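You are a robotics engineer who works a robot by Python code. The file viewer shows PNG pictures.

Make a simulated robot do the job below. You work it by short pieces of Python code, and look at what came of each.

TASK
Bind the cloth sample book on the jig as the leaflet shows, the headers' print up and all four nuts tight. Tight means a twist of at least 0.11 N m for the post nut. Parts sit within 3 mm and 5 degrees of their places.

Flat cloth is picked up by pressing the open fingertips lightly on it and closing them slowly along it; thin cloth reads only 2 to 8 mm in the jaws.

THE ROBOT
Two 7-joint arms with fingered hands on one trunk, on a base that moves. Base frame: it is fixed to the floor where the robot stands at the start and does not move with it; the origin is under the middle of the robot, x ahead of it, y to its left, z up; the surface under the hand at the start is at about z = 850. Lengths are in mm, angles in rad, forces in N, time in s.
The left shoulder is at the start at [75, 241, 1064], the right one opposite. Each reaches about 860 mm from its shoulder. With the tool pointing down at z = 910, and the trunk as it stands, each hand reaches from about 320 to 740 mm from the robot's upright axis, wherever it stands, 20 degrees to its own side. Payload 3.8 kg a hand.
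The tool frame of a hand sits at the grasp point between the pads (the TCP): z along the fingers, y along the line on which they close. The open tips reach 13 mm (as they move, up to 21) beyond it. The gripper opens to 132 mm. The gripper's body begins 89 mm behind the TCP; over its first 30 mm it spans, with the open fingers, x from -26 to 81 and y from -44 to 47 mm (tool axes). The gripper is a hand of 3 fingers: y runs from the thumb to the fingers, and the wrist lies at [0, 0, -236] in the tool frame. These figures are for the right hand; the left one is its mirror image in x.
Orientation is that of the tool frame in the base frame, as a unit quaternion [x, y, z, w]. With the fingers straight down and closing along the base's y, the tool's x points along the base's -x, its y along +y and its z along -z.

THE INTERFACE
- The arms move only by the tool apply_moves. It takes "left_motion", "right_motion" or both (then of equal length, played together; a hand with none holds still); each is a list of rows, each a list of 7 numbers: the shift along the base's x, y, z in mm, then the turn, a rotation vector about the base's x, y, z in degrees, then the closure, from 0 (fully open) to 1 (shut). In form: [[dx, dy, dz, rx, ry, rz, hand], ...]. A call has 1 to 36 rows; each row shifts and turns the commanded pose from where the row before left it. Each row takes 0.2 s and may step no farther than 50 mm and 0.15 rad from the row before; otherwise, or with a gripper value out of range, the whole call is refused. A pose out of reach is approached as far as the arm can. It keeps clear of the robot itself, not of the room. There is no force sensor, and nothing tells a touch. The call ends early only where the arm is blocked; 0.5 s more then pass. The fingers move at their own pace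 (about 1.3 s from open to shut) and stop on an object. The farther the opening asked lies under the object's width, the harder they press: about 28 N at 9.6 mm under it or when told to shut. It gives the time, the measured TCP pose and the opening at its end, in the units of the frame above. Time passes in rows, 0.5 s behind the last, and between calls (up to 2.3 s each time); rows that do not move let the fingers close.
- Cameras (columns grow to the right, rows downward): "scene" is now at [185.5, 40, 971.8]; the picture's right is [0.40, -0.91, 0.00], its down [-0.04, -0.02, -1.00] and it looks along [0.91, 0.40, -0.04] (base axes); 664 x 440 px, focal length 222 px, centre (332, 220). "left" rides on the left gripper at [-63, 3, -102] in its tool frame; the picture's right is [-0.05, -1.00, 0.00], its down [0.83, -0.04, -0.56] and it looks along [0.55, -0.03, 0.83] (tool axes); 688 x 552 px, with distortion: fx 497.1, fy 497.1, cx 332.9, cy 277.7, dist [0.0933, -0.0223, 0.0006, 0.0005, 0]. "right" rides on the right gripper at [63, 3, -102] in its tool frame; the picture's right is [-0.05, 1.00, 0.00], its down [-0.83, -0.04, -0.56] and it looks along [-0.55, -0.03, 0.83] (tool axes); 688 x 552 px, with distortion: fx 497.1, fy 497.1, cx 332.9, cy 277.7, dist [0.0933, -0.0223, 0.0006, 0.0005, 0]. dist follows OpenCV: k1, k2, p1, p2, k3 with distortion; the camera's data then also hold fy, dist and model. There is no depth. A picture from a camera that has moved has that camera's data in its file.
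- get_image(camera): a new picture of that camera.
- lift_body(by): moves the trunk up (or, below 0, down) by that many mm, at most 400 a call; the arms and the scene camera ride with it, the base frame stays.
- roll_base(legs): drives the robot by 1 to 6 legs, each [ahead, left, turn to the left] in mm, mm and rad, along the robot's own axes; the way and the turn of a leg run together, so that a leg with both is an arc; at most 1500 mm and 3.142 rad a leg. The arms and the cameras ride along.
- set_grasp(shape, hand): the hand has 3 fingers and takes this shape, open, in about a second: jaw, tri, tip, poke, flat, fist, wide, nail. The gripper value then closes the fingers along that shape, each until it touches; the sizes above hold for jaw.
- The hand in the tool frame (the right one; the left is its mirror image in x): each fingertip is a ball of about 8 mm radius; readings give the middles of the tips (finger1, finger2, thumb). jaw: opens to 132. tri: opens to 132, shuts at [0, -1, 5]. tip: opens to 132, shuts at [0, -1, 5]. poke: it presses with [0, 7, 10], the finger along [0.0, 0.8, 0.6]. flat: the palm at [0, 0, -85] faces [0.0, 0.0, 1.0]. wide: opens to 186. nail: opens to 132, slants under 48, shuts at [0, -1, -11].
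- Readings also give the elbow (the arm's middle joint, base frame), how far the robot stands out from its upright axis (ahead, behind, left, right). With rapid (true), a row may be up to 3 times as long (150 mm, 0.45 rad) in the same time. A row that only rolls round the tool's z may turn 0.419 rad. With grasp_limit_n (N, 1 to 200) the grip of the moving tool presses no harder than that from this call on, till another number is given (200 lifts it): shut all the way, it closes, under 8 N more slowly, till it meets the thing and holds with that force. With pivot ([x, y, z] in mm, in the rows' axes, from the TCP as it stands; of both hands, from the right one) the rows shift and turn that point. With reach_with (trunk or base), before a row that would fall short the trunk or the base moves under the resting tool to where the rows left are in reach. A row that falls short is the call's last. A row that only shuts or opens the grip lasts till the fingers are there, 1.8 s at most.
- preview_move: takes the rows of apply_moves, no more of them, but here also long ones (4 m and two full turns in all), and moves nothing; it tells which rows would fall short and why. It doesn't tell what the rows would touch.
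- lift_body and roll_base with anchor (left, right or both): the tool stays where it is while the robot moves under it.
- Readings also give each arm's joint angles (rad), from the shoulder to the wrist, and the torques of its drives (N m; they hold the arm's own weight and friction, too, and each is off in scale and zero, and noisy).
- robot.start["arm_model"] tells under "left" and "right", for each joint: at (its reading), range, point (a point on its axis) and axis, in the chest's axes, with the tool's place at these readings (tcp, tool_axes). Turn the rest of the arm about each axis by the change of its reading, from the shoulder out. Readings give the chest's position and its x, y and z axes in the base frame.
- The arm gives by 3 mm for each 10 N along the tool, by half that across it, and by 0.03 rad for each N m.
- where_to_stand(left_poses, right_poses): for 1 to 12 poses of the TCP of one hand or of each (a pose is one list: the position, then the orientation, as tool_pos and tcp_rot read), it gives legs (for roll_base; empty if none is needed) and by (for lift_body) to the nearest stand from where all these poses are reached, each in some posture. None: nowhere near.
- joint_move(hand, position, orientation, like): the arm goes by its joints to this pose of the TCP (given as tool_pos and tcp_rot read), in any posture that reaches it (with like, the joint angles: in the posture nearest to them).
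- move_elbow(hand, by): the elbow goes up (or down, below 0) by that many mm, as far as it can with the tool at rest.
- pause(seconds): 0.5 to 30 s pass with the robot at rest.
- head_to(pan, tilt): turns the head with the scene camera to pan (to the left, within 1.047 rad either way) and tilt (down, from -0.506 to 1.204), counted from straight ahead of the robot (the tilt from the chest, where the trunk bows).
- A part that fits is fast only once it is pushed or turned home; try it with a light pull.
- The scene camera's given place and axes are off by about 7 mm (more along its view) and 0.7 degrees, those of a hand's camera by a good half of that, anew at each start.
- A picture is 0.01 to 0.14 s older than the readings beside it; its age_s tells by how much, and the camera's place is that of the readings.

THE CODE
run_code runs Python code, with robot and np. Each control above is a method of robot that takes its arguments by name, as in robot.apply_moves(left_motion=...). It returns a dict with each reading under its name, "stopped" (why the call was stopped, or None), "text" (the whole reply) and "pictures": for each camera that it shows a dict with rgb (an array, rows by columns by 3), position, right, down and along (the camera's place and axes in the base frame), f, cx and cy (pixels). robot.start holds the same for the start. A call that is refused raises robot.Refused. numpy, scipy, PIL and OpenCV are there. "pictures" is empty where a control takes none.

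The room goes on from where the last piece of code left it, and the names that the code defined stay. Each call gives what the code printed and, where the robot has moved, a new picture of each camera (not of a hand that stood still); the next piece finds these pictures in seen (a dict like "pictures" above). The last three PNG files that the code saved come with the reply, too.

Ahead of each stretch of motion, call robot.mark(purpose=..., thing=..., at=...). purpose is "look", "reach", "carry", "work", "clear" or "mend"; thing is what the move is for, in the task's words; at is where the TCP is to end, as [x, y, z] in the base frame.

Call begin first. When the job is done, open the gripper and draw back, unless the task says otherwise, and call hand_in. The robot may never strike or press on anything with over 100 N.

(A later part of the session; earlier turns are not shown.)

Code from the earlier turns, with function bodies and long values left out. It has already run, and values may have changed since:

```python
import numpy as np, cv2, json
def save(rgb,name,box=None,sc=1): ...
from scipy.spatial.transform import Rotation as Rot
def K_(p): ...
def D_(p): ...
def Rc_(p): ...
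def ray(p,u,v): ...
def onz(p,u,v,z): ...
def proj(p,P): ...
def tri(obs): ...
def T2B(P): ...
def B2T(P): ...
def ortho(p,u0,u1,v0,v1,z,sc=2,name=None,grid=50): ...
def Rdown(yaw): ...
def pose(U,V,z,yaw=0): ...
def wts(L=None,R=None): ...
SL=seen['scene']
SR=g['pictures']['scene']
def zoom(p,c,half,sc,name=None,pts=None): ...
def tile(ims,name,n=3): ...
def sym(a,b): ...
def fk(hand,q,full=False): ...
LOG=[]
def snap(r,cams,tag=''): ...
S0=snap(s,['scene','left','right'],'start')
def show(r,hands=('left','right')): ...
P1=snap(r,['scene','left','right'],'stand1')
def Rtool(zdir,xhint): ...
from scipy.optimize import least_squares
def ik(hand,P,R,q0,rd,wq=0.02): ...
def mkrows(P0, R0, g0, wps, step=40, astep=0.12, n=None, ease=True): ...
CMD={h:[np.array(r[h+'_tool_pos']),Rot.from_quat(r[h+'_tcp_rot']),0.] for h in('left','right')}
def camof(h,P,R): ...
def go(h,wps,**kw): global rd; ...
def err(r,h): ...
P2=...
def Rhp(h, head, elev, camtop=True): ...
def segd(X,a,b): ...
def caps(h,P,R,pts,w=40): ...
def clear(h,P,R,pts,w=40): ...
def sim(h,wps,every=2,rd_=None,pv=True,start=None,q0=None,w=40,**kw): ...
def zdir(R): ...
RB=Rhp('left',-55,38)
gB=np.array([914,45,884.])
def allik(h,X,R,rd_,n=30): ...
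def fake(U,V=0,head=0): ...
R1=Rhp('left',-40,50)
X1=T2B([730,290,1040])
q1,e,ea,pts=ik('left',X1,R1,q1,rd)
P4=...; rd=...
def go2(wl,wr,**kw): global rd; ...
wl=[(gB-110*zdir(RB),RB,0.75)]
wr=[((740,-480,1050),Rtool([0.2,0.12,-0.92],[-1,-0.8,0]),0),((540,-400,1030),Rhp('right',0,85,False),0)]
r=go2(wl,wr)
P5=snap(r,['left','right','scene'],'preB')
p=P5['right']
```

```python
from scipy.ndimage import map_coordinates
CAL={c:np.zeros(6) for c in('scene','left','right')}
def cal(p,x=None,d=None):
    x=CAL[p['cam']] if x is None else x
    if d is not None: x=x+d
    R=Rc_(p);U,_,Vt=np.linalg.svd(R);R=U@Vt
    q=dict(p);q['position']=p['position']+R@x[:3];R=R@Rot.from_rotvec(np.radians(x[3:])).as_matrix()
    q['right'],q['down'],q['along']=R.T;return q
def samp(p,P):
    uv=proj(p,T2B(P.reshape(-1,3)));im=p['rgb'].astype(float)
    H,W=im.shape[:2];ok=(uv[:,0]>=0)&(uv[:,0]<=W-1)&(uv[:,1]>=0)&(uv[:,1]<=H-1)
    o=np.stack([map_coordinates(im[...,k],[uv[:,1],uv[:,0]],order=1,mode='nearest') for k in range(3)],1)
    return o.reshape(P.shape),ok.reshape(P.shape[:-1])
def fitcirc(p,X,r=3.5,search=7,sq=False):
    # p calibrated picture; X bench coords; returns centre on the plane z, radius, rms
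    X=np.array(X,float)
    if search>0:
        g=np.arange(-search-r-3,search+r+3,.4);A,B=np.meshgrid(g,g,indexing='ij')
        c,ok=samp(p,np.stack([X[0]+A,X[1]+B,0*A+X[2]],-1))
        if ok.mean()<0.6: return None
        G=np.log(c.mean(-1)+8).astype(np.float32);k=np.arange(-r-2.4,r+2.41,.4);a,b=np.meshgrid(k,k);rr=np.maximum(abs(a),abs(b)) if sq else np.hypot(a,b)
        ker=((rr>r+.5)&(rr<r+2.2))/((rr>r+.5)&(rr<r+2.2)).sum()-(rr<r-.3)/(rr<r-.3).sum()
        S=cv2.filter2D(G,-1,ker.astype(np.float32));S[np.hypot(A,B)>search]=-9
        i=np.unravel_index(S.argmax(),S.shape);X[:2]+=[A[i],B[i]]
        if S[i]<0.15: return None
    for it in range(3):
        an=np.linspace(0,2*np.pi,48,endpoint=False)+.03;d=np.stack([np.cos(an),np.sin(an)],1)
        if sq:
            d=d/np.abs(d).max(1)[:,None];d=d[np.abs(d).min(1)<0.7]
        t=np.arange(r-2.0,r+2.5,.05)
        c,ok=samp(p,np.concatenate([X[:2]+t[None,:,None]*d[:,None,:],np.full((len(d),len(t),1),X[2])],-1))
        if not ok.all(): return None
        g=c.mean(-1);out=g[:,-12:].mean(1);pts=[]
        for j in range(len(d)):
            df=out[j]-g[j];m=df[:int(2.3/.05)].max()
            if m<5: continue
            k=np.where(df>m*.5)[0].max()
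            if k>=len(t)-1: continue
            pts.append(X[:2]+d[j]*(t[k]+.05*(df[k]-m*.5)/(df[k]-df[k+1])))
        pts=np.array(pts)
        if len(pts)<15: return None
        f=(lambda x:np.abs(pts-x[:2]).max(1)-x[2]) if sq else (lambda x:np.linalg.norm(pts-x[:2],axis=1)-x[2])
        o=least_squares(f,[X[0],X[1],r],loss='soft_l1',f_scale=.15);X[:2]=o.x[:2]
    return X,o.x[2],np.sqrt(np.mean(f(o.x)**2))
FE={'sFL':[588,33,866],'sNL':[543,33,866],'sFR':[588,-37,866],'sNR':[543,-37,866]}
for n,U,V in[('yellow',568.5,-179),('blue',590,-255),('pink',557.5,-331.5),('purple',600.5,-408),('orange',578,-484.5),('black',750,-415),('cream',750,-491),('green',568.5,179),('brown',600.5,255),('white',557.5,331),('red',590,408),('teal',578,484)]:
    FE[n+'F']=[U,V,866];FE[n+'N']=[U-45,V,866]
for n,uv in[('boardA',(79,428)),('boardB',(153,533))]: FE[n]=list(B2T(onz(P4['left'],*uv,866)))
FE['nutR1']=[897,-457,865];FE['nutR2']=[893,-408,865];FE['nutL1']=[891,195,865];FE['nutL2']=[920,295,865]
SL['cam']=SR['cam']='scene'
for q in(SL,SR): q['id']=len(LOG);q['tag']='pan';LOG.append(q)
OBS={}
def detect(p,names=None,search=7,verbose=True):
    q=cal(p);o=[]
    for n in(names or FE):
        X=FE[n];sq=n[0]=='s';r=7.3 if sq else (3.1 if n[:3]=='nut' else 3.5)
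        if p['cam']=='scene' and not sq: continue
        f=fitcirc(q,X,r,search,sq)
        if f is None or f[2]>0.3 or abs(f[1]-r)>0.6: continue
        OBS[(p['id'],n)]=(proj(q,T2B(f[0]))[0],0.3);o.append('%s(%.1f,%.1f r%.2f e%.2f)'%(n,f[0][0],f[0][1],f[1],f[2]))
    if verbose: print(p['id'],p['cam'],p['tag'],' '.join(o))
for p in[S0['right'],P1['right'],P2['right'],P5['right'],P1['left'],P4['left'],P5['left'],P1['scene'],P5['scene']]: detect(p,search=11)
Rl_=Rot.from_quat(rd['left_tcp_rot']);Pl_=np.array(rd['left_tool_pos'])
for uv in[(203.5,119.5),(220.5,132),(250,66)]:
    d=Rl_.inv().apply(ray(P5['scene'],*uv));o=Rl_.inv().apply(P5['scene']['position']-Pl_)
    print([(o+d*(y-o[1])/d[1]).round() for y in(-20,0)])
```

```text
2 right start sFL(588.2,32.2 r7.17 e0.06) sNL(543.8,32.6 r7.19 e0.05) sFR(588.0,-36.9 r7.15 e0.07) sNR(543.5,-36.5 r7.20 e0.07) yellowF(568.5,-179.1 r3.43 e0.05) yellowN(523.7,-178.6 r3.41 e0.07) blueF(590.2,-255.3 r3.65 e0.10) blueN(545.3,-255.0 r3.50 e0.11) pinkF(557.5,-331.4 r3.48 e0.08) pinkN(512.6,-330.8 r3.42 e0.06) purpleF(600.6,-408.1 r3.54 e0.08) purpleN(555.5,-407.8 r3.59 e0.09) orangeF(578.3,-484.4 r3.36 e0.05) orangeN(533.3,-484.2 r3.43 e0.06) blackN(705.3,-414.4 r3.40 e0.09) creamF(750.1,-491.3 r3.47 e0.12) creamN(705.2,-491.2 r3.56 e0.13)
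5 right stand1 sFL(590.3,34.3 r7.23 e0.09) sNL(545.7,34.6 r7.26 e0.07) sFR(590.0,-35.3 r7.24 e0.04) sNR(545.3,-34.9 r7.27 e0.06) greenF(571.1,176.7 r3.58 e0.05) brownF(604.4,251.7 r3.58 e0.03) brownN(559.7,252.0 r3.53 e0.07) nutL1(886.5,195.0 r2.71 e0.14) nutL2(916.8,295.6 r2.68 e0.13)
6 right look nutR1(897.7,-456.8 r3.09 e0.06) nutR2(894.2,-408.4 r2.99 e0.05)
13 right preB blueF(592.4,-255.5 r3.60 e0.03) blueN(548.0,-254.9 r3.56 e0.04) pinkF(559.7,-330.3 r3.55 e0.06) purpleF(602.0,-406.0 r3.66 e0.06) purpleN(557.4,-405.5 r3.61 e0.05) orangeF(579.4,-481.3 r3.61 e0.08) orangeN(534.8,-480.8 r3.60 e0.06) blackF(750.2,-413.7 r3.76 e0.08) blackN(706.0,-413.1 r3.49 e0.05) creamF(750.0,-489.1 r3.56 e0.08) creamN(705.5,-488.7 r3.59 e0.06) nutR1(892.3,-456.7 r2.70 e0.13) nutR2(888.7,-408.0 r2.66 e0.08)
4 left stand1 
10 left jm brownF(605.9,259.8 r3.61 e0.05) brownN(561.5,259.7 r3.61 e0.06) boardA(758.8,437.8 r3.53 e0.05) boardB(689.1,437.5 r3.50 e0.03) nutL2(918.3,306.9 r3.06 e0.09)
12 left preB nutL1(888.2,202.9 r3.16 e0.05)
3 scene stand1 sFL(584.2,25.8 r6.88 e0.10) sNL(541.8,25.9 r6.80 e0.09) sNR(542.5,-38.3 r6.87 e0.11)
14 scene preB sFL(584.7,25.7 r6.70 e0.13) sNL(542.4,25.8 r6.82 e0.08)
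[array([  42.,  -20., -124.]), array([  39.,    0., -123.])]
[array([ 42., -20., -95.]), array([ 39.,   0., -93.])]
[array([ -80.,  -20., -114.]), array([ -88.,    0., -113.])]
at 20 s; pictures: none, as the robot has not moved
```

```python
from scipy.sparse import lil_matrix
def toolpose(p):
    h=p['cam'];sg=1 if h=='right' else -1
    if h not in MOUNT: 
        R=Rot.from_quat(p['rd'][h+'_tcp_rot']);return np.array(p['rd'][h+'_tool_pos']),R
    R=Rot.from_matrix(Rc_(p))*MOUNT[h][1].inv();return np.array(p['rd'][h+'_tool_pos']),R
MOUNT={}
for h in('left','right'):
    ps=[p for p in LOG if p['cam']==h]
    Rm=Rot.concatenate([Rot.from_quat(p['rd'][h+'_tcp_rot']).inv()*Rot.from_matrix(Rc_(p)) for p in ps])
    tm=np.array([Rot.from_quat(p['rd'][h+'_tcp_rot']).inv().apply(p['position']-p['rd'][h+'_tool_pos']) for p in ps])
    MOUNT[h]=(tm.mean(0),Rm.mean());print(h,tm.round(2).tolist(),np.degrees((Rm*Rm.mean().inv()).magnitude()).round(2))
def fittip(p,i):
    h=p['cam'];P,R=toolpose(p);q=cal(p);t=np.array(p['rd'][h+'_fingertips'][i]);X=P+R.apply(t)
    c=proj(q,X)[0];r=8*497/((X-q['position'])@q['along']);im=p['rgb'].astype(float)
    T=im[...,1]-im[...,0];pts=[]
    for a in np.linspace(0,2*np.pi,72,endpoint=False):
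        tt=np.arange(r*.5,r*1.5,.25);u=c[0]+tt*np.cos(a);v=c[1]+tt*np.sin(a)
        if u.min()<0 or u.max()>687: continue
        g=map_coordinates(T,[v,u],order=1);hi=np.median(g[:20]);lo=np.median(g[-12:])
        if hi<30 or lo>15 or map_coordinates(im.mean(-1),[v[-3:],u[-3:]],order=1).min()<110: continue
        k=np.where(g>(hi+lo)/2)[0].max();pts.append(ray(q,u[k],v[k]))
    pts=np.array(pts)
    if len(pts)<12: return None
    f=lambda x:(np.arccos(pts@ray(q,x[0],x[1]))-np.arcsin(x[2]/np.linalg.norm(X-q['position'])))*497
    o=least_squares(f,[c[0],c[1],8],loss='cauchy',f_scale=.4)
    return o.x,c,(abs(f(o.x))<.7).sum(),X
TIPS=[]
for p in(P5['left'],P4['left'],P5['right'],P2['right']):
    for i in range(3):
        f=fittip(p,i)
        if f: print(p['cam'],i,f[0].round(1),f[1].round(1),f[2])
tile([zoom(P1['left'],(360,207),22,14),zoom(P5['left'],(314,188),22,14),zoom(P5['left'],(355,42),22,14),zoom(S0['left'],(187,139),22,14)],'a.png',2)
```

```text
left [[-61.11, 3.7, -104.08], [-61.41, 2.54, -101.8], [-61.41, 2.54, -101.9], [-64.1, 3.33, -102.44], [-62.07, 3.42, -103.9]] [0.19 0.07 0.07 0.06 0.07]
right [[61.69, 4.52, -102.5], [62.45, 4.21, -102.6], [63.2, 2.44, -100.63], [59.25, 3.61, -101.44]] [0.18 0.08 0.17 0.01]
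left 2 [410.9 276.7   9. ] [419.6 256.5] 15
code23:26: RuntimeWarning: invalid value encountered in arcsin
  f=lambda x:(np.arccos(pts@ray(q,x[0],x[1]))-np.arcsin(x[2]/np.linalg.norm(X-q['position'])))*497
left 0 [-12.7 210.3   9.1] [  8.2 193.8] 14
left 1 [ 23.8 293.7   8.1] [ 37.3 282.7] 19
left 2 [616.6 281.2   9. ] [638.  266.9] 11
right 1 [627.4 267.8   7.7] [636.7 267.2] 13
right 2 [ 30.2 248.4   6.4] [ 17.8 252.1] 16
right 2 [ 24.2 259.5   9.6] [ 28.3 268.4] 11
at 20 s; pictures: a.png
```

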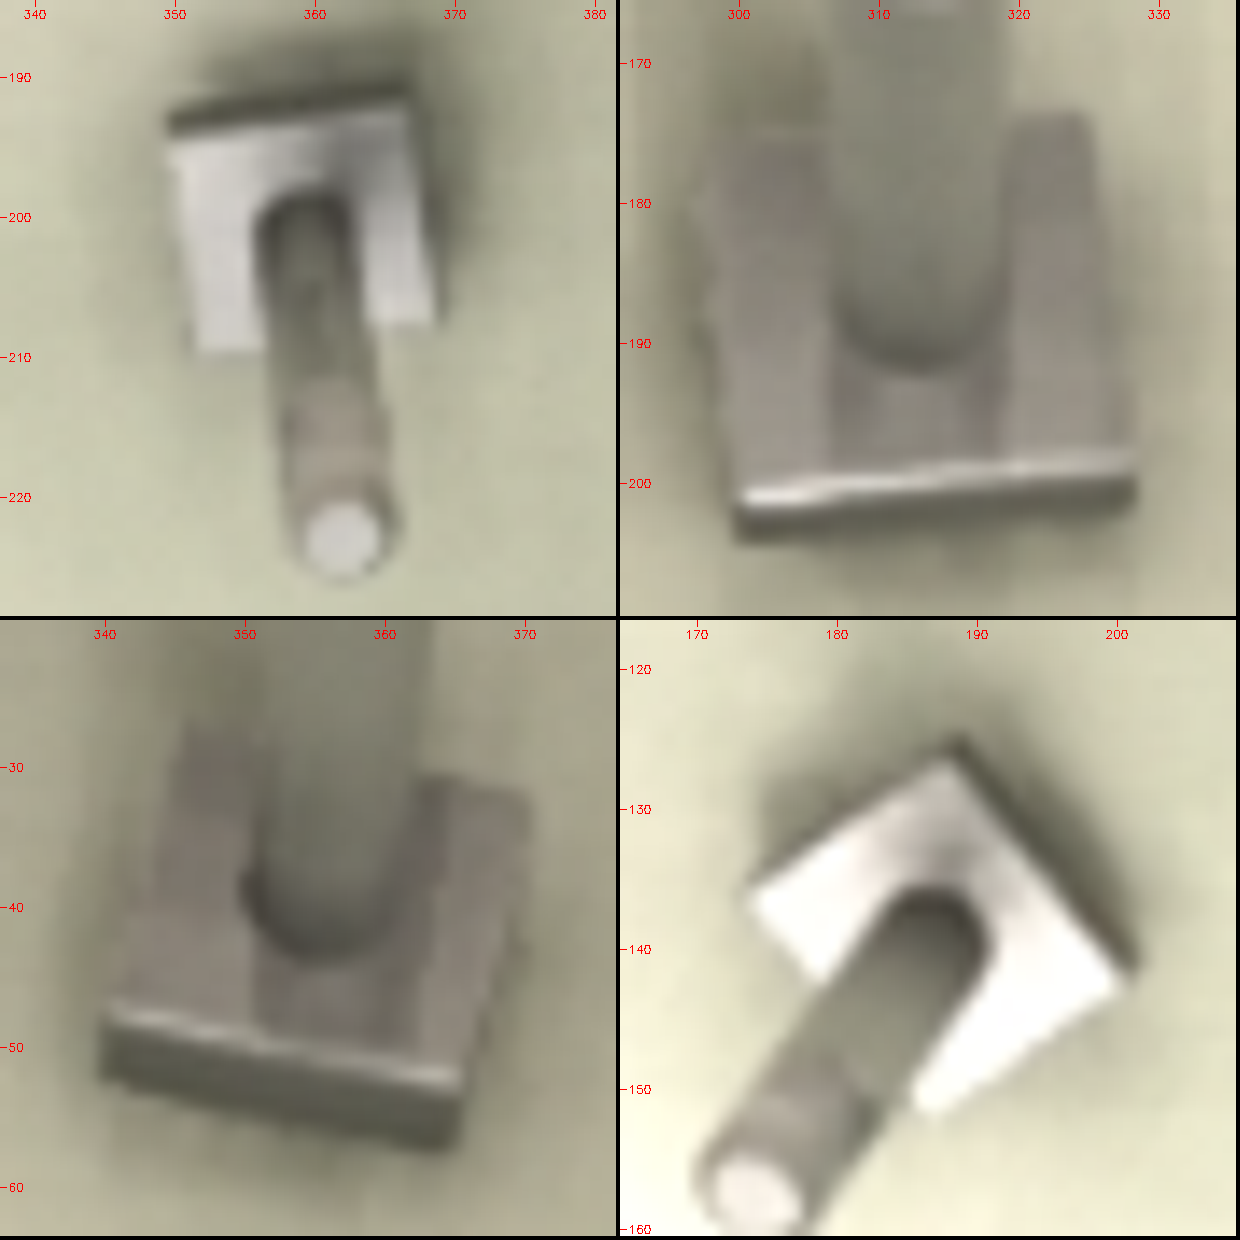

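```python
def xing(c):
    h=[np.r_[q,1.] for q in c];x=np.cross(np.cross(h[0],h[2]),np.cross(h[1],h[3]));return x[:2]/x[2]
cB=[(297.3,175.0),(325.0,173.6),(328.4,198.6),(299.7,201.3)];cA=[(345.8,27.2),(370.8,31.8),(365.5,52.5),(339.8,47.3)]
cF=[(349.5,194.7),(366.3,192.5),(368.7,207.5),(351.6,209.7)];cF0=[(173.6,136.3),(188.0,126.5),(200.5,142.5),(186.3,152.2)]
FE.update(headA=[947,-35,853],headB=[914,45,853],headL=[385,303,853],tipB=[914,45,890],tipL=[385,303,890])
def add(p,n,uv,sg=.5): OBS[(p['id'],n)]=(np.array(uv,float),sg)
add(P5['left'],'headA',xing(cA));add(P5['left'],'headB',xing(cB));add(P1['left'],'headL',xing(cF));add(S0['left'],'headL',xing(cF0))
add(P2['right'],'headA',(485.3,396.9),.8);add(P2['right'],'headB',(535.2,426.9),.8);add(P2['right'],'tipB',(537,460),.8);add(P5['left'],'tipB',(313,143.5));add(P1['left'],'tipL',(362,222.9));add(S0['left'],'tipL',(174.2,157.7))
add(P2['right'],'nutL1',(580.5,479.5),.8);add(P4['left'],'nutL1',(274,19),1)
for k in[(5,'nutL1'),(5,'nutL2'),(13,'nutR1'),(13,'nutR2')]: OBS[k]=(OBS[k][0],.7)
TIPS=[('left',P5['left']['rd']['left_fingertips'][0],(226,226)),('left',P5['left']['rd']['left_fingertips'][2],(409,275)),('left',P5['left']['rd']['left_fingertips'][1],(233,302))]
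def zg(n):
    for k in('nut','head','tip','board','jig'):
        if n.startswith(k): return k
    return 'jig' if n[0]=='s' else ('hdr' if n[:5] in('black','cream') else 'sw')
DP={};ZG=dict(nut=865,head=853,tip=890,board=866,jig=866,hdr=866,sw=866)
def tipuv(h,t,x):
    sg=1 if h=='right' else -1;M=MOUNT[h][1].as_matrix()
    p=dict(S0[h]);p['position']=np.array([63.*sg,3,-102]);p['right'],p['down'],p['along']=M.T
    return proj(cal(p,x),np.array(t,float))
def ba():
    ids=sorted({k[0] for k in OBS});ns=sorted({k[1] for k in OBS});cams=['scene','left','right'];gs=sorted(ZG)
    by={i:[k for k in OBS if k[0]==i] for i in ids}
    x0=np.r_[np.concatenate([CAL[c] for c in cams]),np.concatenate([DP.get(i,np.zeros(6)) for i in ids]),np.concatenate([FE[n][:2] for n in ns]),[ZG[g] for g in gs]]
    def un(x):
        a=18+6*len(ids);b=a+2*len(ns);Z=dict(zip(gs,x[b:]))
        return dict(zip(cams,x[:18].reshape(3,6))),dict(zip(ids,x[18:a].reshape(-1,6))),{n:np.r_[xy,Z[zg(n)]] for n,xy in zip(ns,x[a:b].reshape(-1,2))},Z
    def f(x,rep=False):
        C,D,F,Z=un(x);o=[]
        for i in ids:
            q=cal(LOG[i],C[LOG[i]['cam']],D[i]);e=proj(q,T2B([F[k[1]] for k in by[i]]))-[OBS[k][0] for k in by[i]]
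            if rep: print(i,LOG[i]['cam'],LOG[i]['tag'],len(e),'rms',np.sqrt((e**2).mean()).round(2),'d',D[i].round(2))
            o+=[(e/np.array([OBS[k][1] for k in by[i]])[:,None]).ravel(),D[i]/[1,1,1,.12,.12,.12]]
        for c in cams: o.append(C[c]/([5,5,7,.5,.5,.5] if c=='scene' else [2.5,2.5,3.5,.3,.3,.3]))
        for h,t,uv in TIPS:
            e=tipuv(h,t,C[h])[0]-uv;o.append(e/2.5)
            if rep: print('tip',h,e.round(1))
        o.append([(Z['head']-853)/2]+[(Z[g]-ZG[g])/50 for g in gs])
        for n in ns:
            if n[-1]=='F' and n[:-1]+'N' in F: o.append([(np.linalg.norm(F[n]-F[n[:-1]+'N'])-45)/.15])
        return np.concatenate(o)
    o=least_squares(f,x0,loss='soft_l1',f_scale=2,x_scale='jac');C,D,F,Z=un(o.x);f(o.x,True)
    CAL.update(C);DP.update(D);FE.update({n:list(v) for n,v in F.items()});ZG.update(Z)
    for c in cams: print(c,C[c].round(2))
    print({g:round(z,1) for g,z in Z.items()});print({n:np.round(v[:2],1).tolist() for n,v in F.items()})
ba()
def best(p): return cal(p,None,DP.get(p['id']))
def head(p,c,z=None):
    X=np.array([B2T(onz(best(p),*uv,z or ZG['head'])) for uv in c]);e=np.roll(X,-1,0)-X
    a=np.degrees(np.angle(np.exp(4j*np.arctan2(e[:,1],e[:,0])).mean())/4)
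    return X.mean(0).round(2),round(a,1),np.linalg.norm(e,axis=1).round(2)
print(head(P5['left'],cB),head(P5['left'],cA),head(P1['left'],cF),head(S0['left'],cF0),sep='\n')
```

```text
1 left start 2 rms 0.07 d [ 0.26 -0.36  0.01  0.03  0.02  0.01]
2 right start 17 rms 0.04 d [ 0.43 -0.06  0.79  0.08  0.06  0.04]
3 scene stand1 3 rms 0.09 d [-0.   -0.13 -0.16 -0.01 -0.    0.01]
4 left stand1 2 rms 0.06 d [-0.35  0.17  0.04 -0.02 -0.03 -0.  ]
5 right stand1 9 rms 0.09 d [-0.15 -0.19  0.3   0.03 -0.04  0.03]
6 right look 6 rms 0.19 d [-0.15  0.3  -0.45 -0.11  0.01  0.04]
10 left jm 6 rms 0.09 d [ 0.08 -0.05 -0.39 -0.    0.02 -0.01]
12 left preB 4 rms 0.04 d [-0.12  0.04 -0.08 -0.02 -0.    0.01]
13 right preB 13 rms 0.05 d [-0.19 -0.07 -0.53 -0.03  0.03 -0.11]
14 scene preB 2 rms 0.05 d [-0.23  0.04  0.01 -0.01 -0.01  0.  ]
tip left [ 3.9 -4.4]
tip left [-2.9  4.5]
tip left [ 0.1 -0.4]
scene [-7.19 -2.54 -8.76 -0.28 -0.17  0.23]
left [ 2.68 -4.13  0.29 -0.01  0.14  0.34]
right [-0.51 -0.1   0.95 -0.14  0.43  0.  ]
{'board': np.float64(866.0), 'hdr': np.float64(863.6), 'head': np.float64(851.6), 'jig': np.float64(863.7), 'nut': np.float64(862.9), 'sw': np.float64(863.7), 'tip': np.float64(888.7)}
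{'blackF': [754.5, -411.5], 'blackN': [709.5, -411.2], 'blueF': [593.9, -252.5], 'blueN': [548.9, -252.3], 'boardA': [760.8, 432.5], 'boardB': [691.0, 432.7], 'brownF': [605.7, 254.8], 'brownN': [560.7, 255.0], 'creamF': [754.2, -487.6], 'creamN': [709.2, -487.5], 'greenF': [572.4, 179.0], 'headA': [948.2, -28.0], 'headB': [914.0, 54.7], 'headL': [382.9, 299.4], 'nutL1': [889.6, 198.7], 'nutL2': [921.2, 300.6], 'nutR1': [898.3, -453.9], 'nutR2': [894.6, -404.8], 'orangeF': [581.7, -480.6], 'orangeN': [536.7, -480.3], 'pinkF': [561.0, -328.5], 'pinkN': [516.0, -328.0], 'purpleF': [604.2, -404.7], 'purpleN': [559.2, -404.4], 'sFL': [592.1, 36.0], 'sFR': [591.8, -33.6], 'sNL': [547.2, 36.2], 'sNR': [547.0, -33.4], 'tipB': [913.7, 55.0], 'tipL': [383.0, 299.1], 'yellowF': [572.1, -176.4], 'yellowN': [527.1, -176.0]}
(array([914.02,  54.86, 851.63]), np.float64(42.6), array([13.47, 13.52, 13.8 , 14.11]))
(array([948.18, -28.01, 851.63]), np.float64(24.0), array([13.56, 13.59, 13.82, 13.33]))
(array([382.79, 299.43, 851.63]), np.float64(11.2), array([13.06, 12.9 , 13.54, 12.89]))
(array([382.9 , 299.41, 851.63]), np.float64(11.2), array([13.4 , 13.32, 13.51, 13.48]))
at 20 s; pictures: none, as the robot has not moved
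```

```python
PIN=np.array([0,-.5,4.])
def tcp_for(X,R,off=PIN): return np.array(X,float)-B2T(R.apply(off))
RB=Rhp('left',-50,22);gB=tcp_for([913.9,54.9,874.5],RB)
wl=[(gB-25*zdir(RB),RB,0.8,25)]
sim('left',wl+[(gB,RB,.8)],2,pv=False)
r=go('left',wl);print(r['left_fingertips']);P6=snap(r,['left'],'nearB')
zoom(P6['left'],(315,260),(150,130),4,'a.png');
```

```text
0 [864. 116. 952.] [ 1.74  1.22 -1.14  1.56  1.85 -0.72  1.25] 0.0 0.0 elb [ 520.  450. 1087.] wr [ 757.  269. 1097.] [(60, 'cam-leaf'), (63, 'fing-leaf')]
2 [872. 106. 919.] [ 1.63  1.2  -1.14  1.6   1.8  -0.5   1.25] 0.0 0.0 elb [ 516.  453. 1060.] wr [ 749.  267. 1041.] [(64, 'fing-table'), (70, 'cam-leaf')]
4 [899.  73. 883.] [ 1.54  1.06 -1.14  1.5   1.73 -0.26  1.23] 0.0 0.0 elb [ 530.  429. 1017.] wr [758. 241. 972.] [(22, 'fing-table'), (32, 'wrist-table')]
5 [912.  58. 876.] [ 1.55  0.99 -1.14  1.43  1.74 -0.27  1.2 ] 0.0 0.0 elb [ 540.  411. 1008.] wr [771. 226. 965.] [(15, 'fing-table'), (25, 'wrist-table')]
left at [898.1  75.9 883.3] err [ 1.1  0.1 -2.1] [-0.12 -0.19  0.14] w 26.0 q [1.524, 1.072, -1.129, 1.52, 1.695, -0.26, 1.264] t 21.6
[[-12.3, 21.6, 5.6], [12.3, 21.4, 6.1], [0.7, -22.1, 3.8]]
at 22 s; pictures: scene, left, a.png
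```

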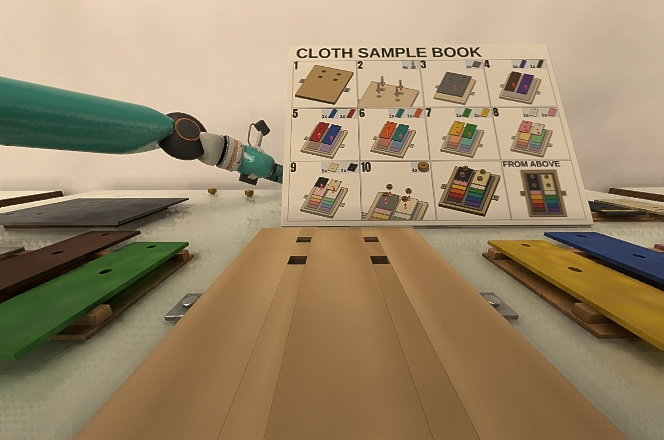

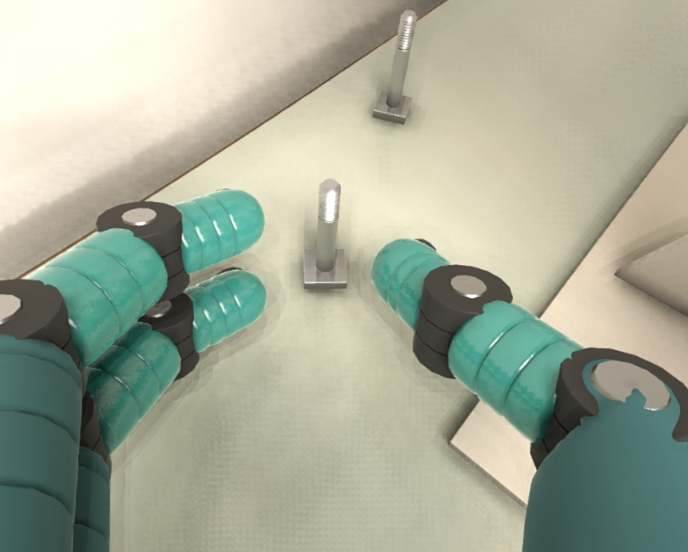

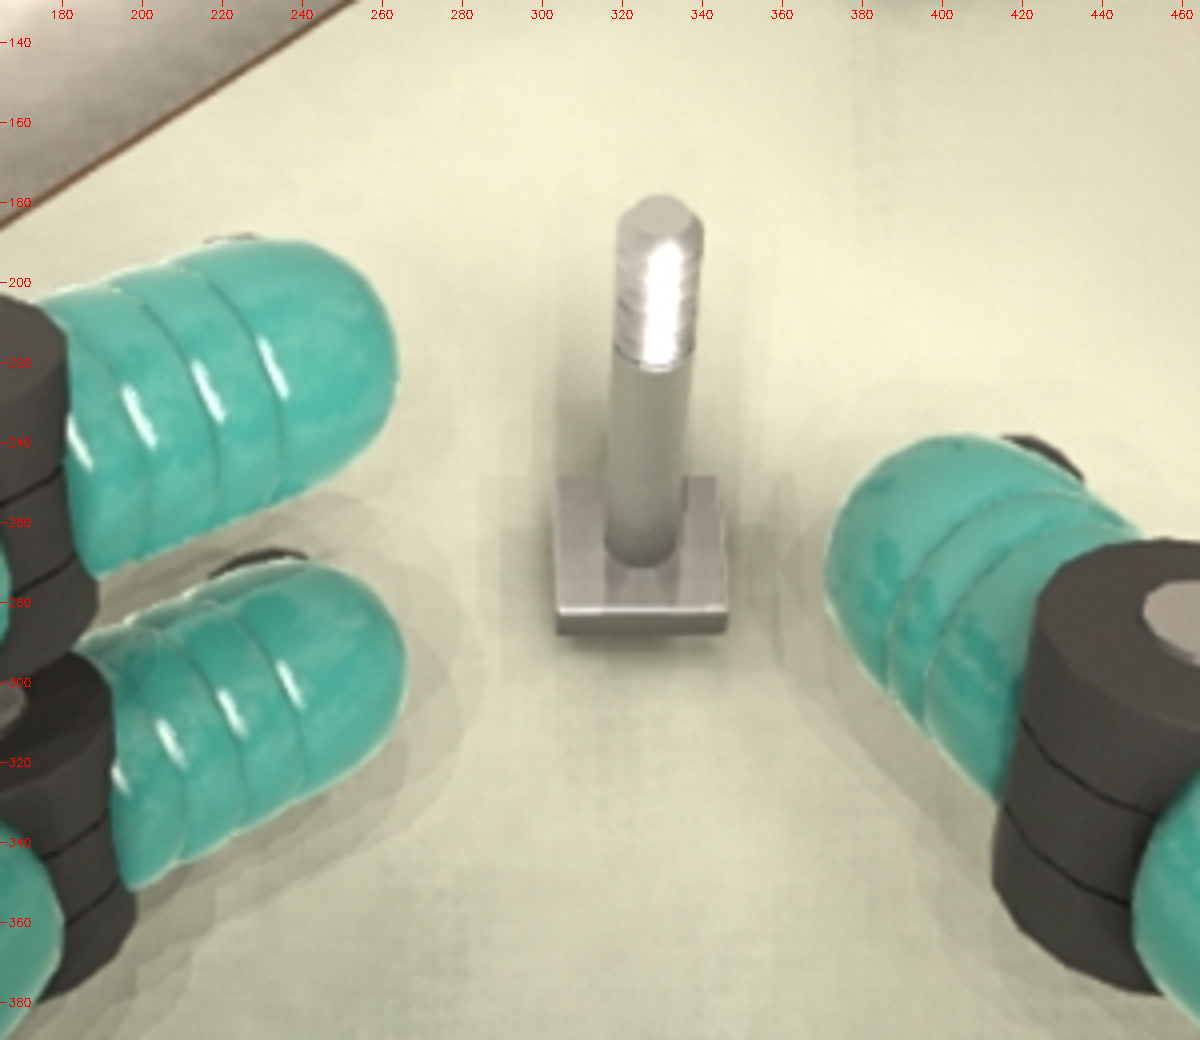

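```python
p=P6['left']
tile([zoom(p,(392,108),24,12),zoom(p,(408,24),24,12),zoom(p,(325,267),24,12),zoom(p,(329,190),24,12)],'a.png',2)
def tipray(h,uv,x):
    sg=1 if h=='right' else -1;M=MOUNT[h][1].as_matrix()
    q=dict(S0[h]);q['position']=np.array([63.*sg,3,-102]);q['right'],q['down'],q['along']=M.T;q=cal(q)
    d=ray(q,*uv);return q['position']+d*(x-q['position'][0])/d[0]
for uv,x in[((231,222),-12),((237,298.5),12),((404,271.5),0),((226,226),-12),((233,302),12),((409,275),0)]: print(tipray('left',uv,x).round(1))
```

```text
[-12.   20.9   3.9]
[12.  21.3  6.8]
[  0.  -21.    4.3]
[-12.   21.7   1.9]
[12.  22.1  5.2]
[  0.  -22.1   2.8]
at 22 s; pictures: a.png
```

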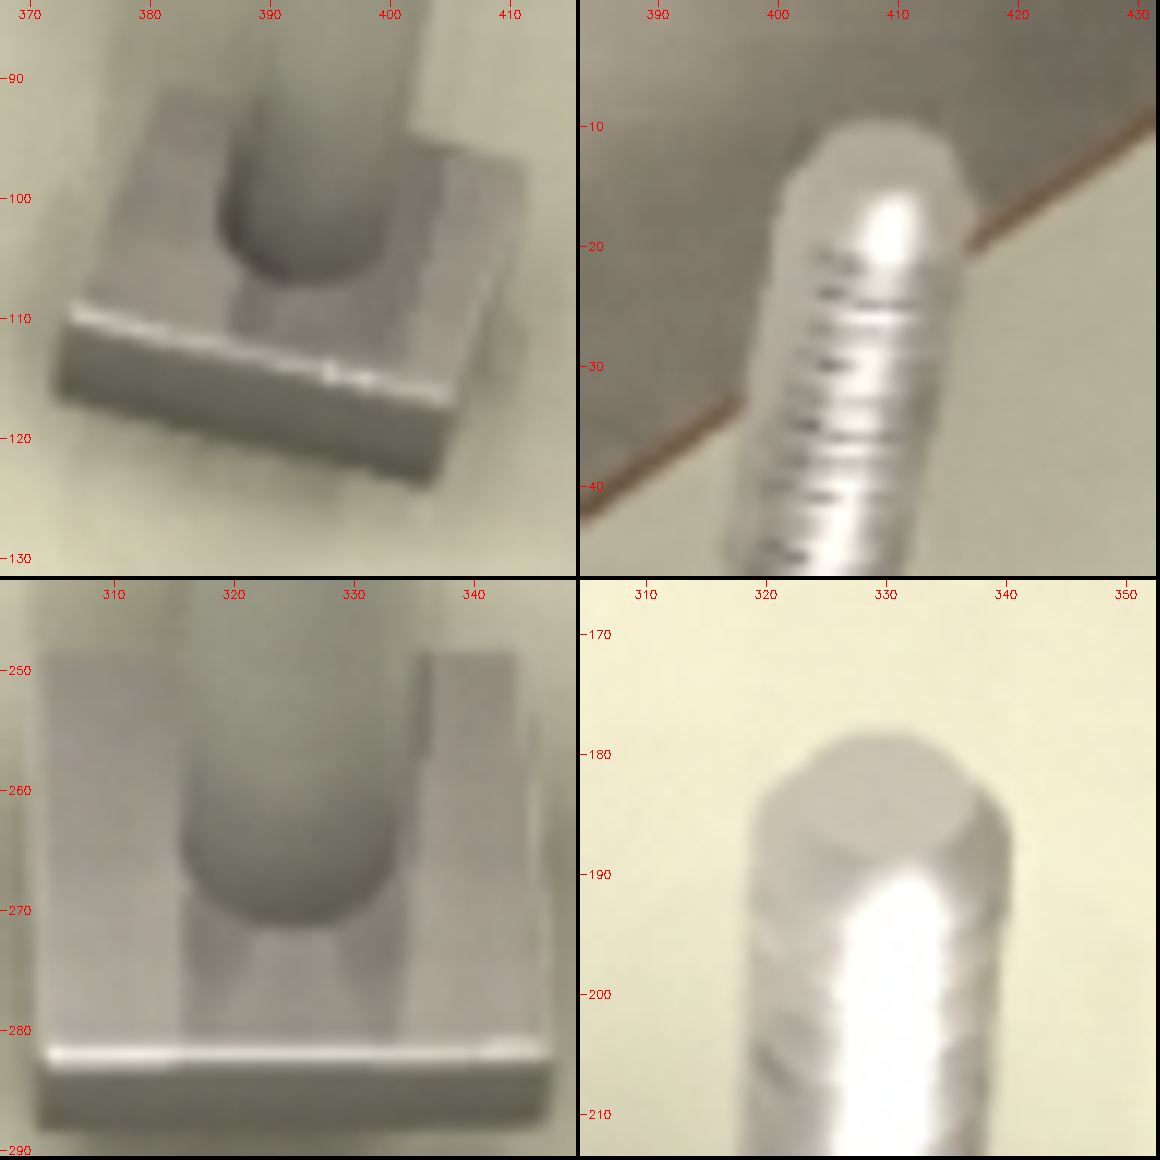

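```python
cB6=[(303.9,248.6),(343.6,248.4),(346.5,282.1),(303.6,282.3)];cA6=[(380.6,90.5),(411.7,96.8),(405.5,117.1),(372.8,109.5)]
p=P6['left'];FE['tipA']=[948,-28,888.7]
add(p,'headB',xing(cB6),.4);add(p,'headA',xing(cA6),.4);add(p,'tipB',(329.7,183.3),.4);add(p,'tipA',(409.2,12.5),.6);add(P2['right'],'tipA',(485.3,430.3),.8)
TIPS+=[('left',[-12,21.3,5.6],(231,222)),('left',[12,21.3,5.6],(237,298.5)),('left',[0,-21.5,4.],(404,271.5))]
ba()
print(head(p,cB6),head(p,cA6))
def truetool(p,q=None):
    # tool pose implied by a calibrated (localised) picture
    h=p['cam'];q=q or best(p);sg=1 if h=='right' else -1;M=MOUNT[h][1].as_matrix()
    m=dict(S0[h]);m['position']=np.array([63.*sg,3,-102]);m['right'],m['down'],m['along']=M.T;m=cal(m)
    R=Rot.from_matrix(Rc_(q)@Rc_(m).T);return q['position']-R.apply(m['position']),R
Pt,Rt=truetool(p);print('true tool',B2T(Pt),'cmd',B2T(CMD['left'][0]),np.degrees(B2T((Rt*CMD['left'][1].inv()).as_rotvec())))
for uv in[(303.5,288.5),(346,288.3)]:
    d=ray(best(p),*uv);X=B2T(onz(best(p),*((303.6,282.3) if uv[0]<320 else (346.5,282.1)),ZG['head']));o=B2T(best(p)['position']);d=B2T(d)
    t=np.linalg.norm(X[:2]-o[:2])/np.linalg.norm(d[:2]);print('table z',(o+d*t)[2])
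```

```text
1 left start 2 rms 0.05 d [ 0.19 -0.39 -0.03  0.03  0.02  0.01]
2 right start 17 rms 0.04 d [ 0.36 -0.05  0.76  0.08  0.05  0.04]
3 scene stand1 3 rms 0.09 d [ 0.   -0.15 -0.17 -0.01 -0.    0.01]
4 left stand1 2 rms 0.05 d [-0.31  0.25  0.04 -0.02 -0.03 -0.  ]
5 right stand1 9 rms 0.1 d [-0.15 -0.23  0.28  0.04 -0.04  0.03]
6 right look 7 rms 0.21 d [-0.09  0.41 -0.46 -0.11  0.02  0.03]
10 left jm 6 rms 0.08 d [ 0.14 -0.09 -0.22  0.    0.02 -0.02]
12 left preB 4 rms 0.16 d [ 0.3  -0.28 -0.02 -0.02 -0.02 -0.01]
13 right preB 13 rms 0.04 d [-0.23 -0.08 -0.57 -0.03  0.02 -0.11]
14 scene preB 2 rms 0.05 d [-0.23  0.02  0.01 -0.01 -0.01  0.  ]
17 left nearB 4 rms 0.08 d [-0.66  0.36  0.04 -0.    0.03  0.03]
tip left [ 4.3 -4. ]
tip left [-4.   4.4]
tip left [ 0.4 -0.7]
tip left [-0.3 -2.9]
tip left [-0.3  2.4]
tip left [1.1 0.7]
scene [-6.99 -3.33 -9.42 -0.27 -0.17  0.23]
left [ 2.59 -4.16 -0.7  -0.03  0.23  0.35]
right [-0.73  0.28  0.02 -0.13  0.42 -0.  ]
{'board': np.float64(866.0), 'hdr': np.float64(864.4), 'head': np.float64(852.4), 'jig': np.float64(864.7), 'nut': np.float64(863.7), 'sw': np.float64(864.6), 'tip': np.float64(889.7)}
{'blackF': [754.1, -411.8], 'blackN': [709.2, -411.5], 'blueF': [593.5, -252.8], 'blueN': [548.5, -252.6], 'boardA': [760.6, 432.5], 'boardB': [690.7, 432.8], 'brownF': [605.3, 254.6], 'brownN': [560.3, 254.8], 'creamF': [753.9, -487.9], 'creamN': [708.9, -487.8], 'greenF': [572.0, 178.8], 'headA': [947.9, -28.4], 'headB': [913.5, 54.3], 'headL': [383.2, 298.8], 'nutL1': [889.1, 198.5], 'nutL2': [920.7, 300.2], 'nutR1': [898.1, -454.2], 'nutR2': [894.3, -405.1], 'orangeF': [581.3, -480.9], 'orangeN': [536.3, -480.6], 'pinkF': [560.7, -328.8], 'pinkN': [515.7, -328.3], 'purpleF': [603.8, -404.9], 'purpleN': [558.8, -404.7], 'sFL':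 [591.6, 35.8], 'sFR': [591.4, -33.9], 'sNL': [546.8, 36.0], 'sNR': [546.6, -33.6], 'tipA': [947.5, -28.2], 'tipB': [913.2, 54.5], 'tipL': [383.3, 298.6], 'yellowF': [571.7, -176.6], 'yellowN': [526.7, -176.3]}
(array([913.37,  54.42, 852.37]), np.float64(43.2), array([13.35, 13.67, 13.76, 13.59])) (array([947.79, -28.31, 852.37]), np.float64(24.7), array([13.63, 13.92, 14.  , 13.43]))
true tool [897.0291644   76.74054909 885.13326241] cmd [896.99953571  75.81905095 885.36359121] [-0.08113767 -0.05768729  0.12034265]
table z 848.74500337145
table z 848.7492452962825
at 22 s; pictures: none, as the robot has not moved
```

```python
PIN=np.array([0,0,5.])
off=B2T(Pt-CMD['left'][0])
gB=tcp_for([913.3,54.4,875.3],RB,PIN)-off*0.8
r=go('left',[(gB,RB,0.88,13)]);print(r['left_fingertips']);P7=snap(r,['left'],'atB')
zoom(P7['left'],(320,275),(110,110),5,'a.png');
```

```text
left at [910.   57.3 877.9] err [-0.3  0.1  0.5] [-0.14 -0.05  0.06] w 17.4 q [1.543, 0.997, -1.133, 1.445, 1.684, -0.267, 1.255] t 22.5
[[-11.5, 12.4, 4.2], [12.0, 13.3, 3.8], [-0.2, -12.4, 2.2]]
at 22 s; pictures: scene, left, a.png
```

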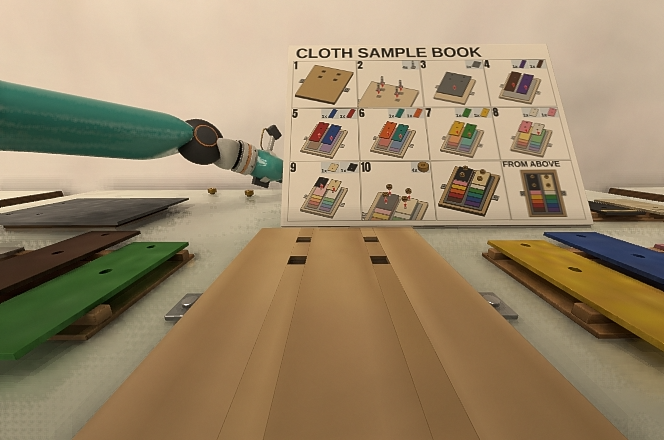

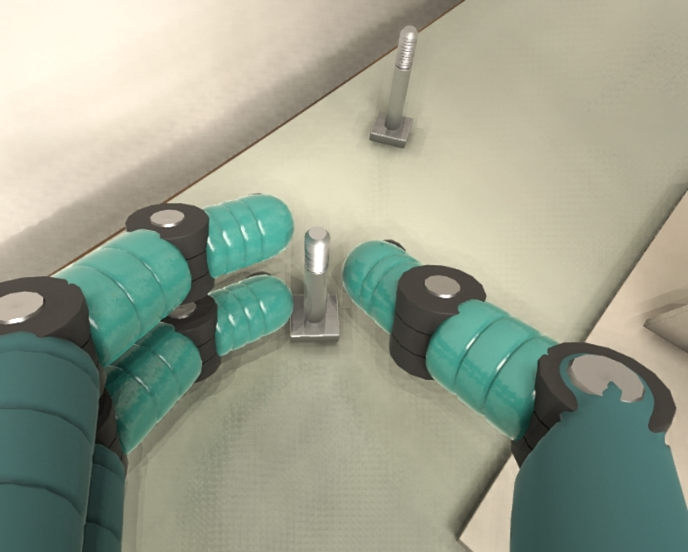

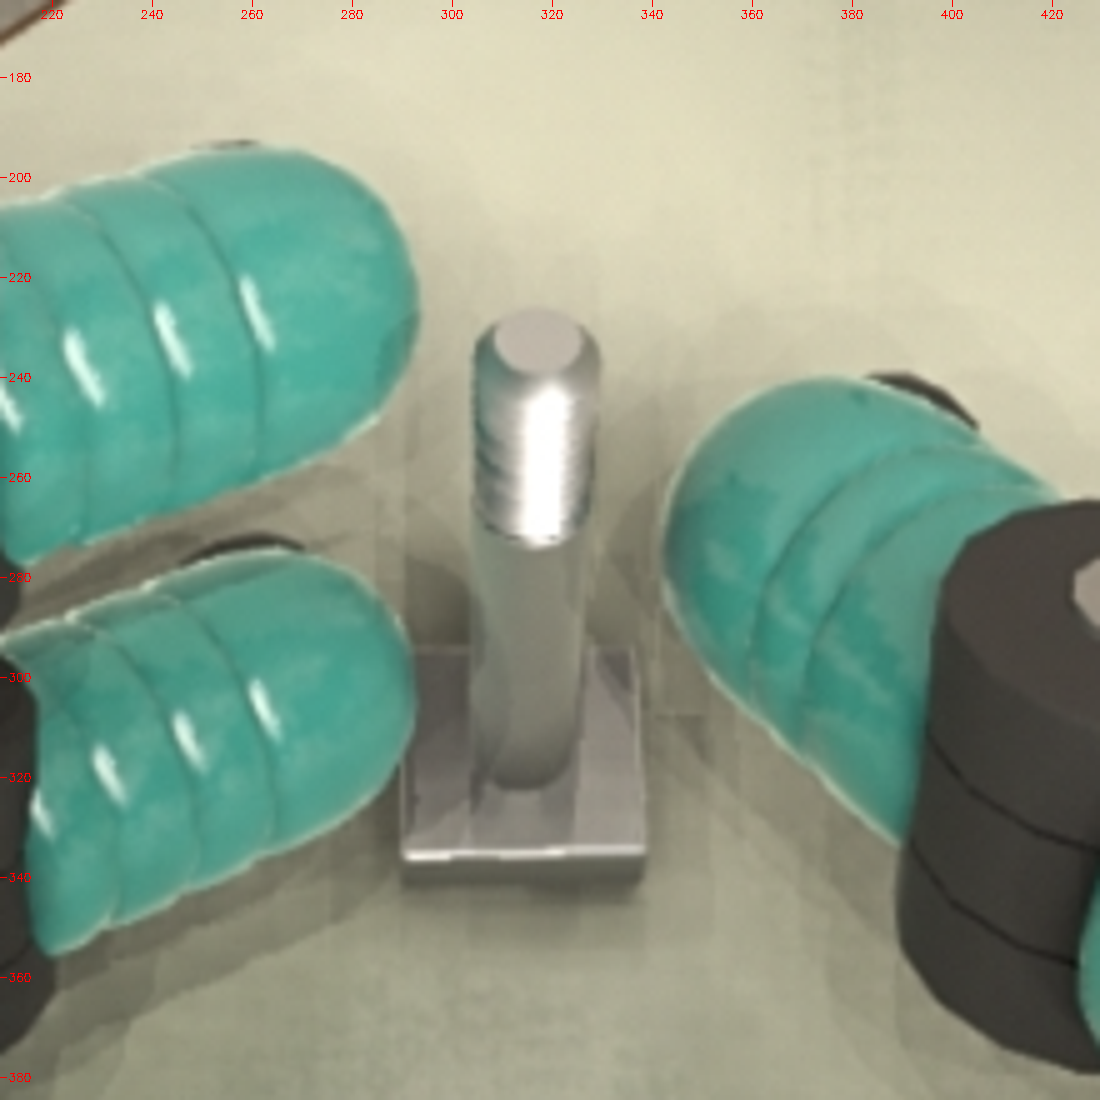

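```python
def grip(h,g,lim=None):
    global rd
    kw={'grasp_limit_n':lim} if lim else {}
    r=robot.apply_moves(**{h+'_motion':[[0,0,0,0,0,0,g]]},**kw);CMD[h][2]=g;rd=r;err(r,h);print(r[h+'_fingertips']);return r
r=grip('left',1.0,14);P8=snap(r,['left'],'gripB')
zoom(P8['left'],(320,275),(110,110),5,'a.png');
```

```text
left at [909.7  57.8 877.7] err [-0.6  0.6  0.3] [-0.17 -0.15  0.23] w 1.6 q [1.543, 0.998, -1.134, 1.445, 1.682, -0.267, 1.257] t 23.6
[[-11.9, 6.0, 4.4], [12.3, 7.9, 5.1], [-0.8, -6.0, 3.6]]
at 24 s; pictures: scene, left, a.png
```

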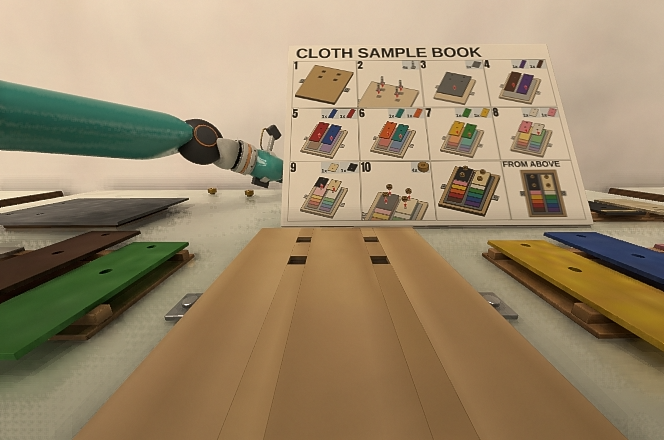

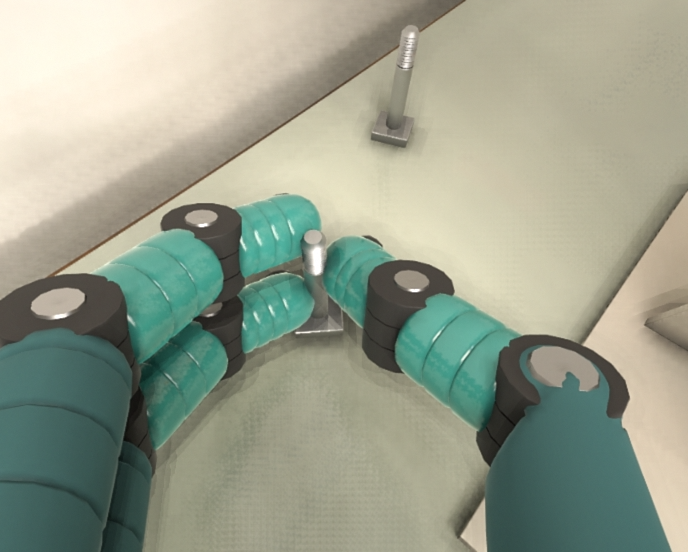

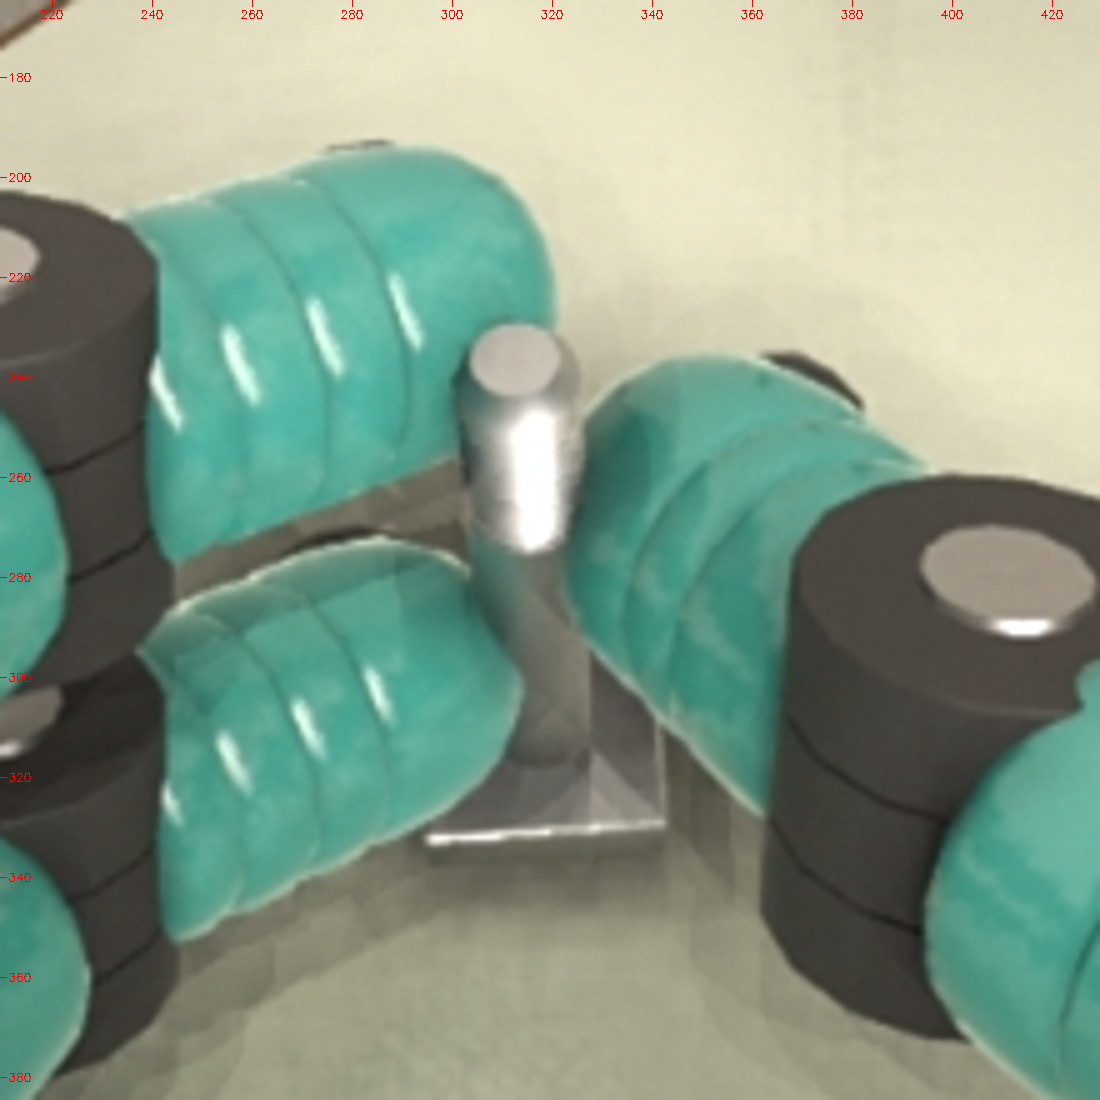

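```python
robot.mark(purpose="carry",thing="post",at=list(T2B([591.4,-30,888])))
g0=B2T(CMD['left'][0])
wl=[(g0+[0,0,14],RB,1.,10),(g0+[-60,75,45],RB,1.,35)]
r=go('left',wl);print(r['left_fingertips']);P9=snap(r,['left'],'liftB')
tile([zoom(P8['left'],(320,285),(50,65),8),zoom(P9['left'],(320,285),(50,65),8)],'a.png');
```

```text
left at [849.2 133.1 921.7] err [-1.1  0.9 -0.7] [ 0.02 -0.21  0.38] w 0.0 q [1.463, 1.319, -1.065, 1.754, 1.778, -0.271, 1.258] t 25.3
[[-12.8, 2.3, 3.8], [12.3, 7.9, 5.1], [-0.1, -4.9, 2.7]]
at 25 s; pictures: scene, left, a.png
```

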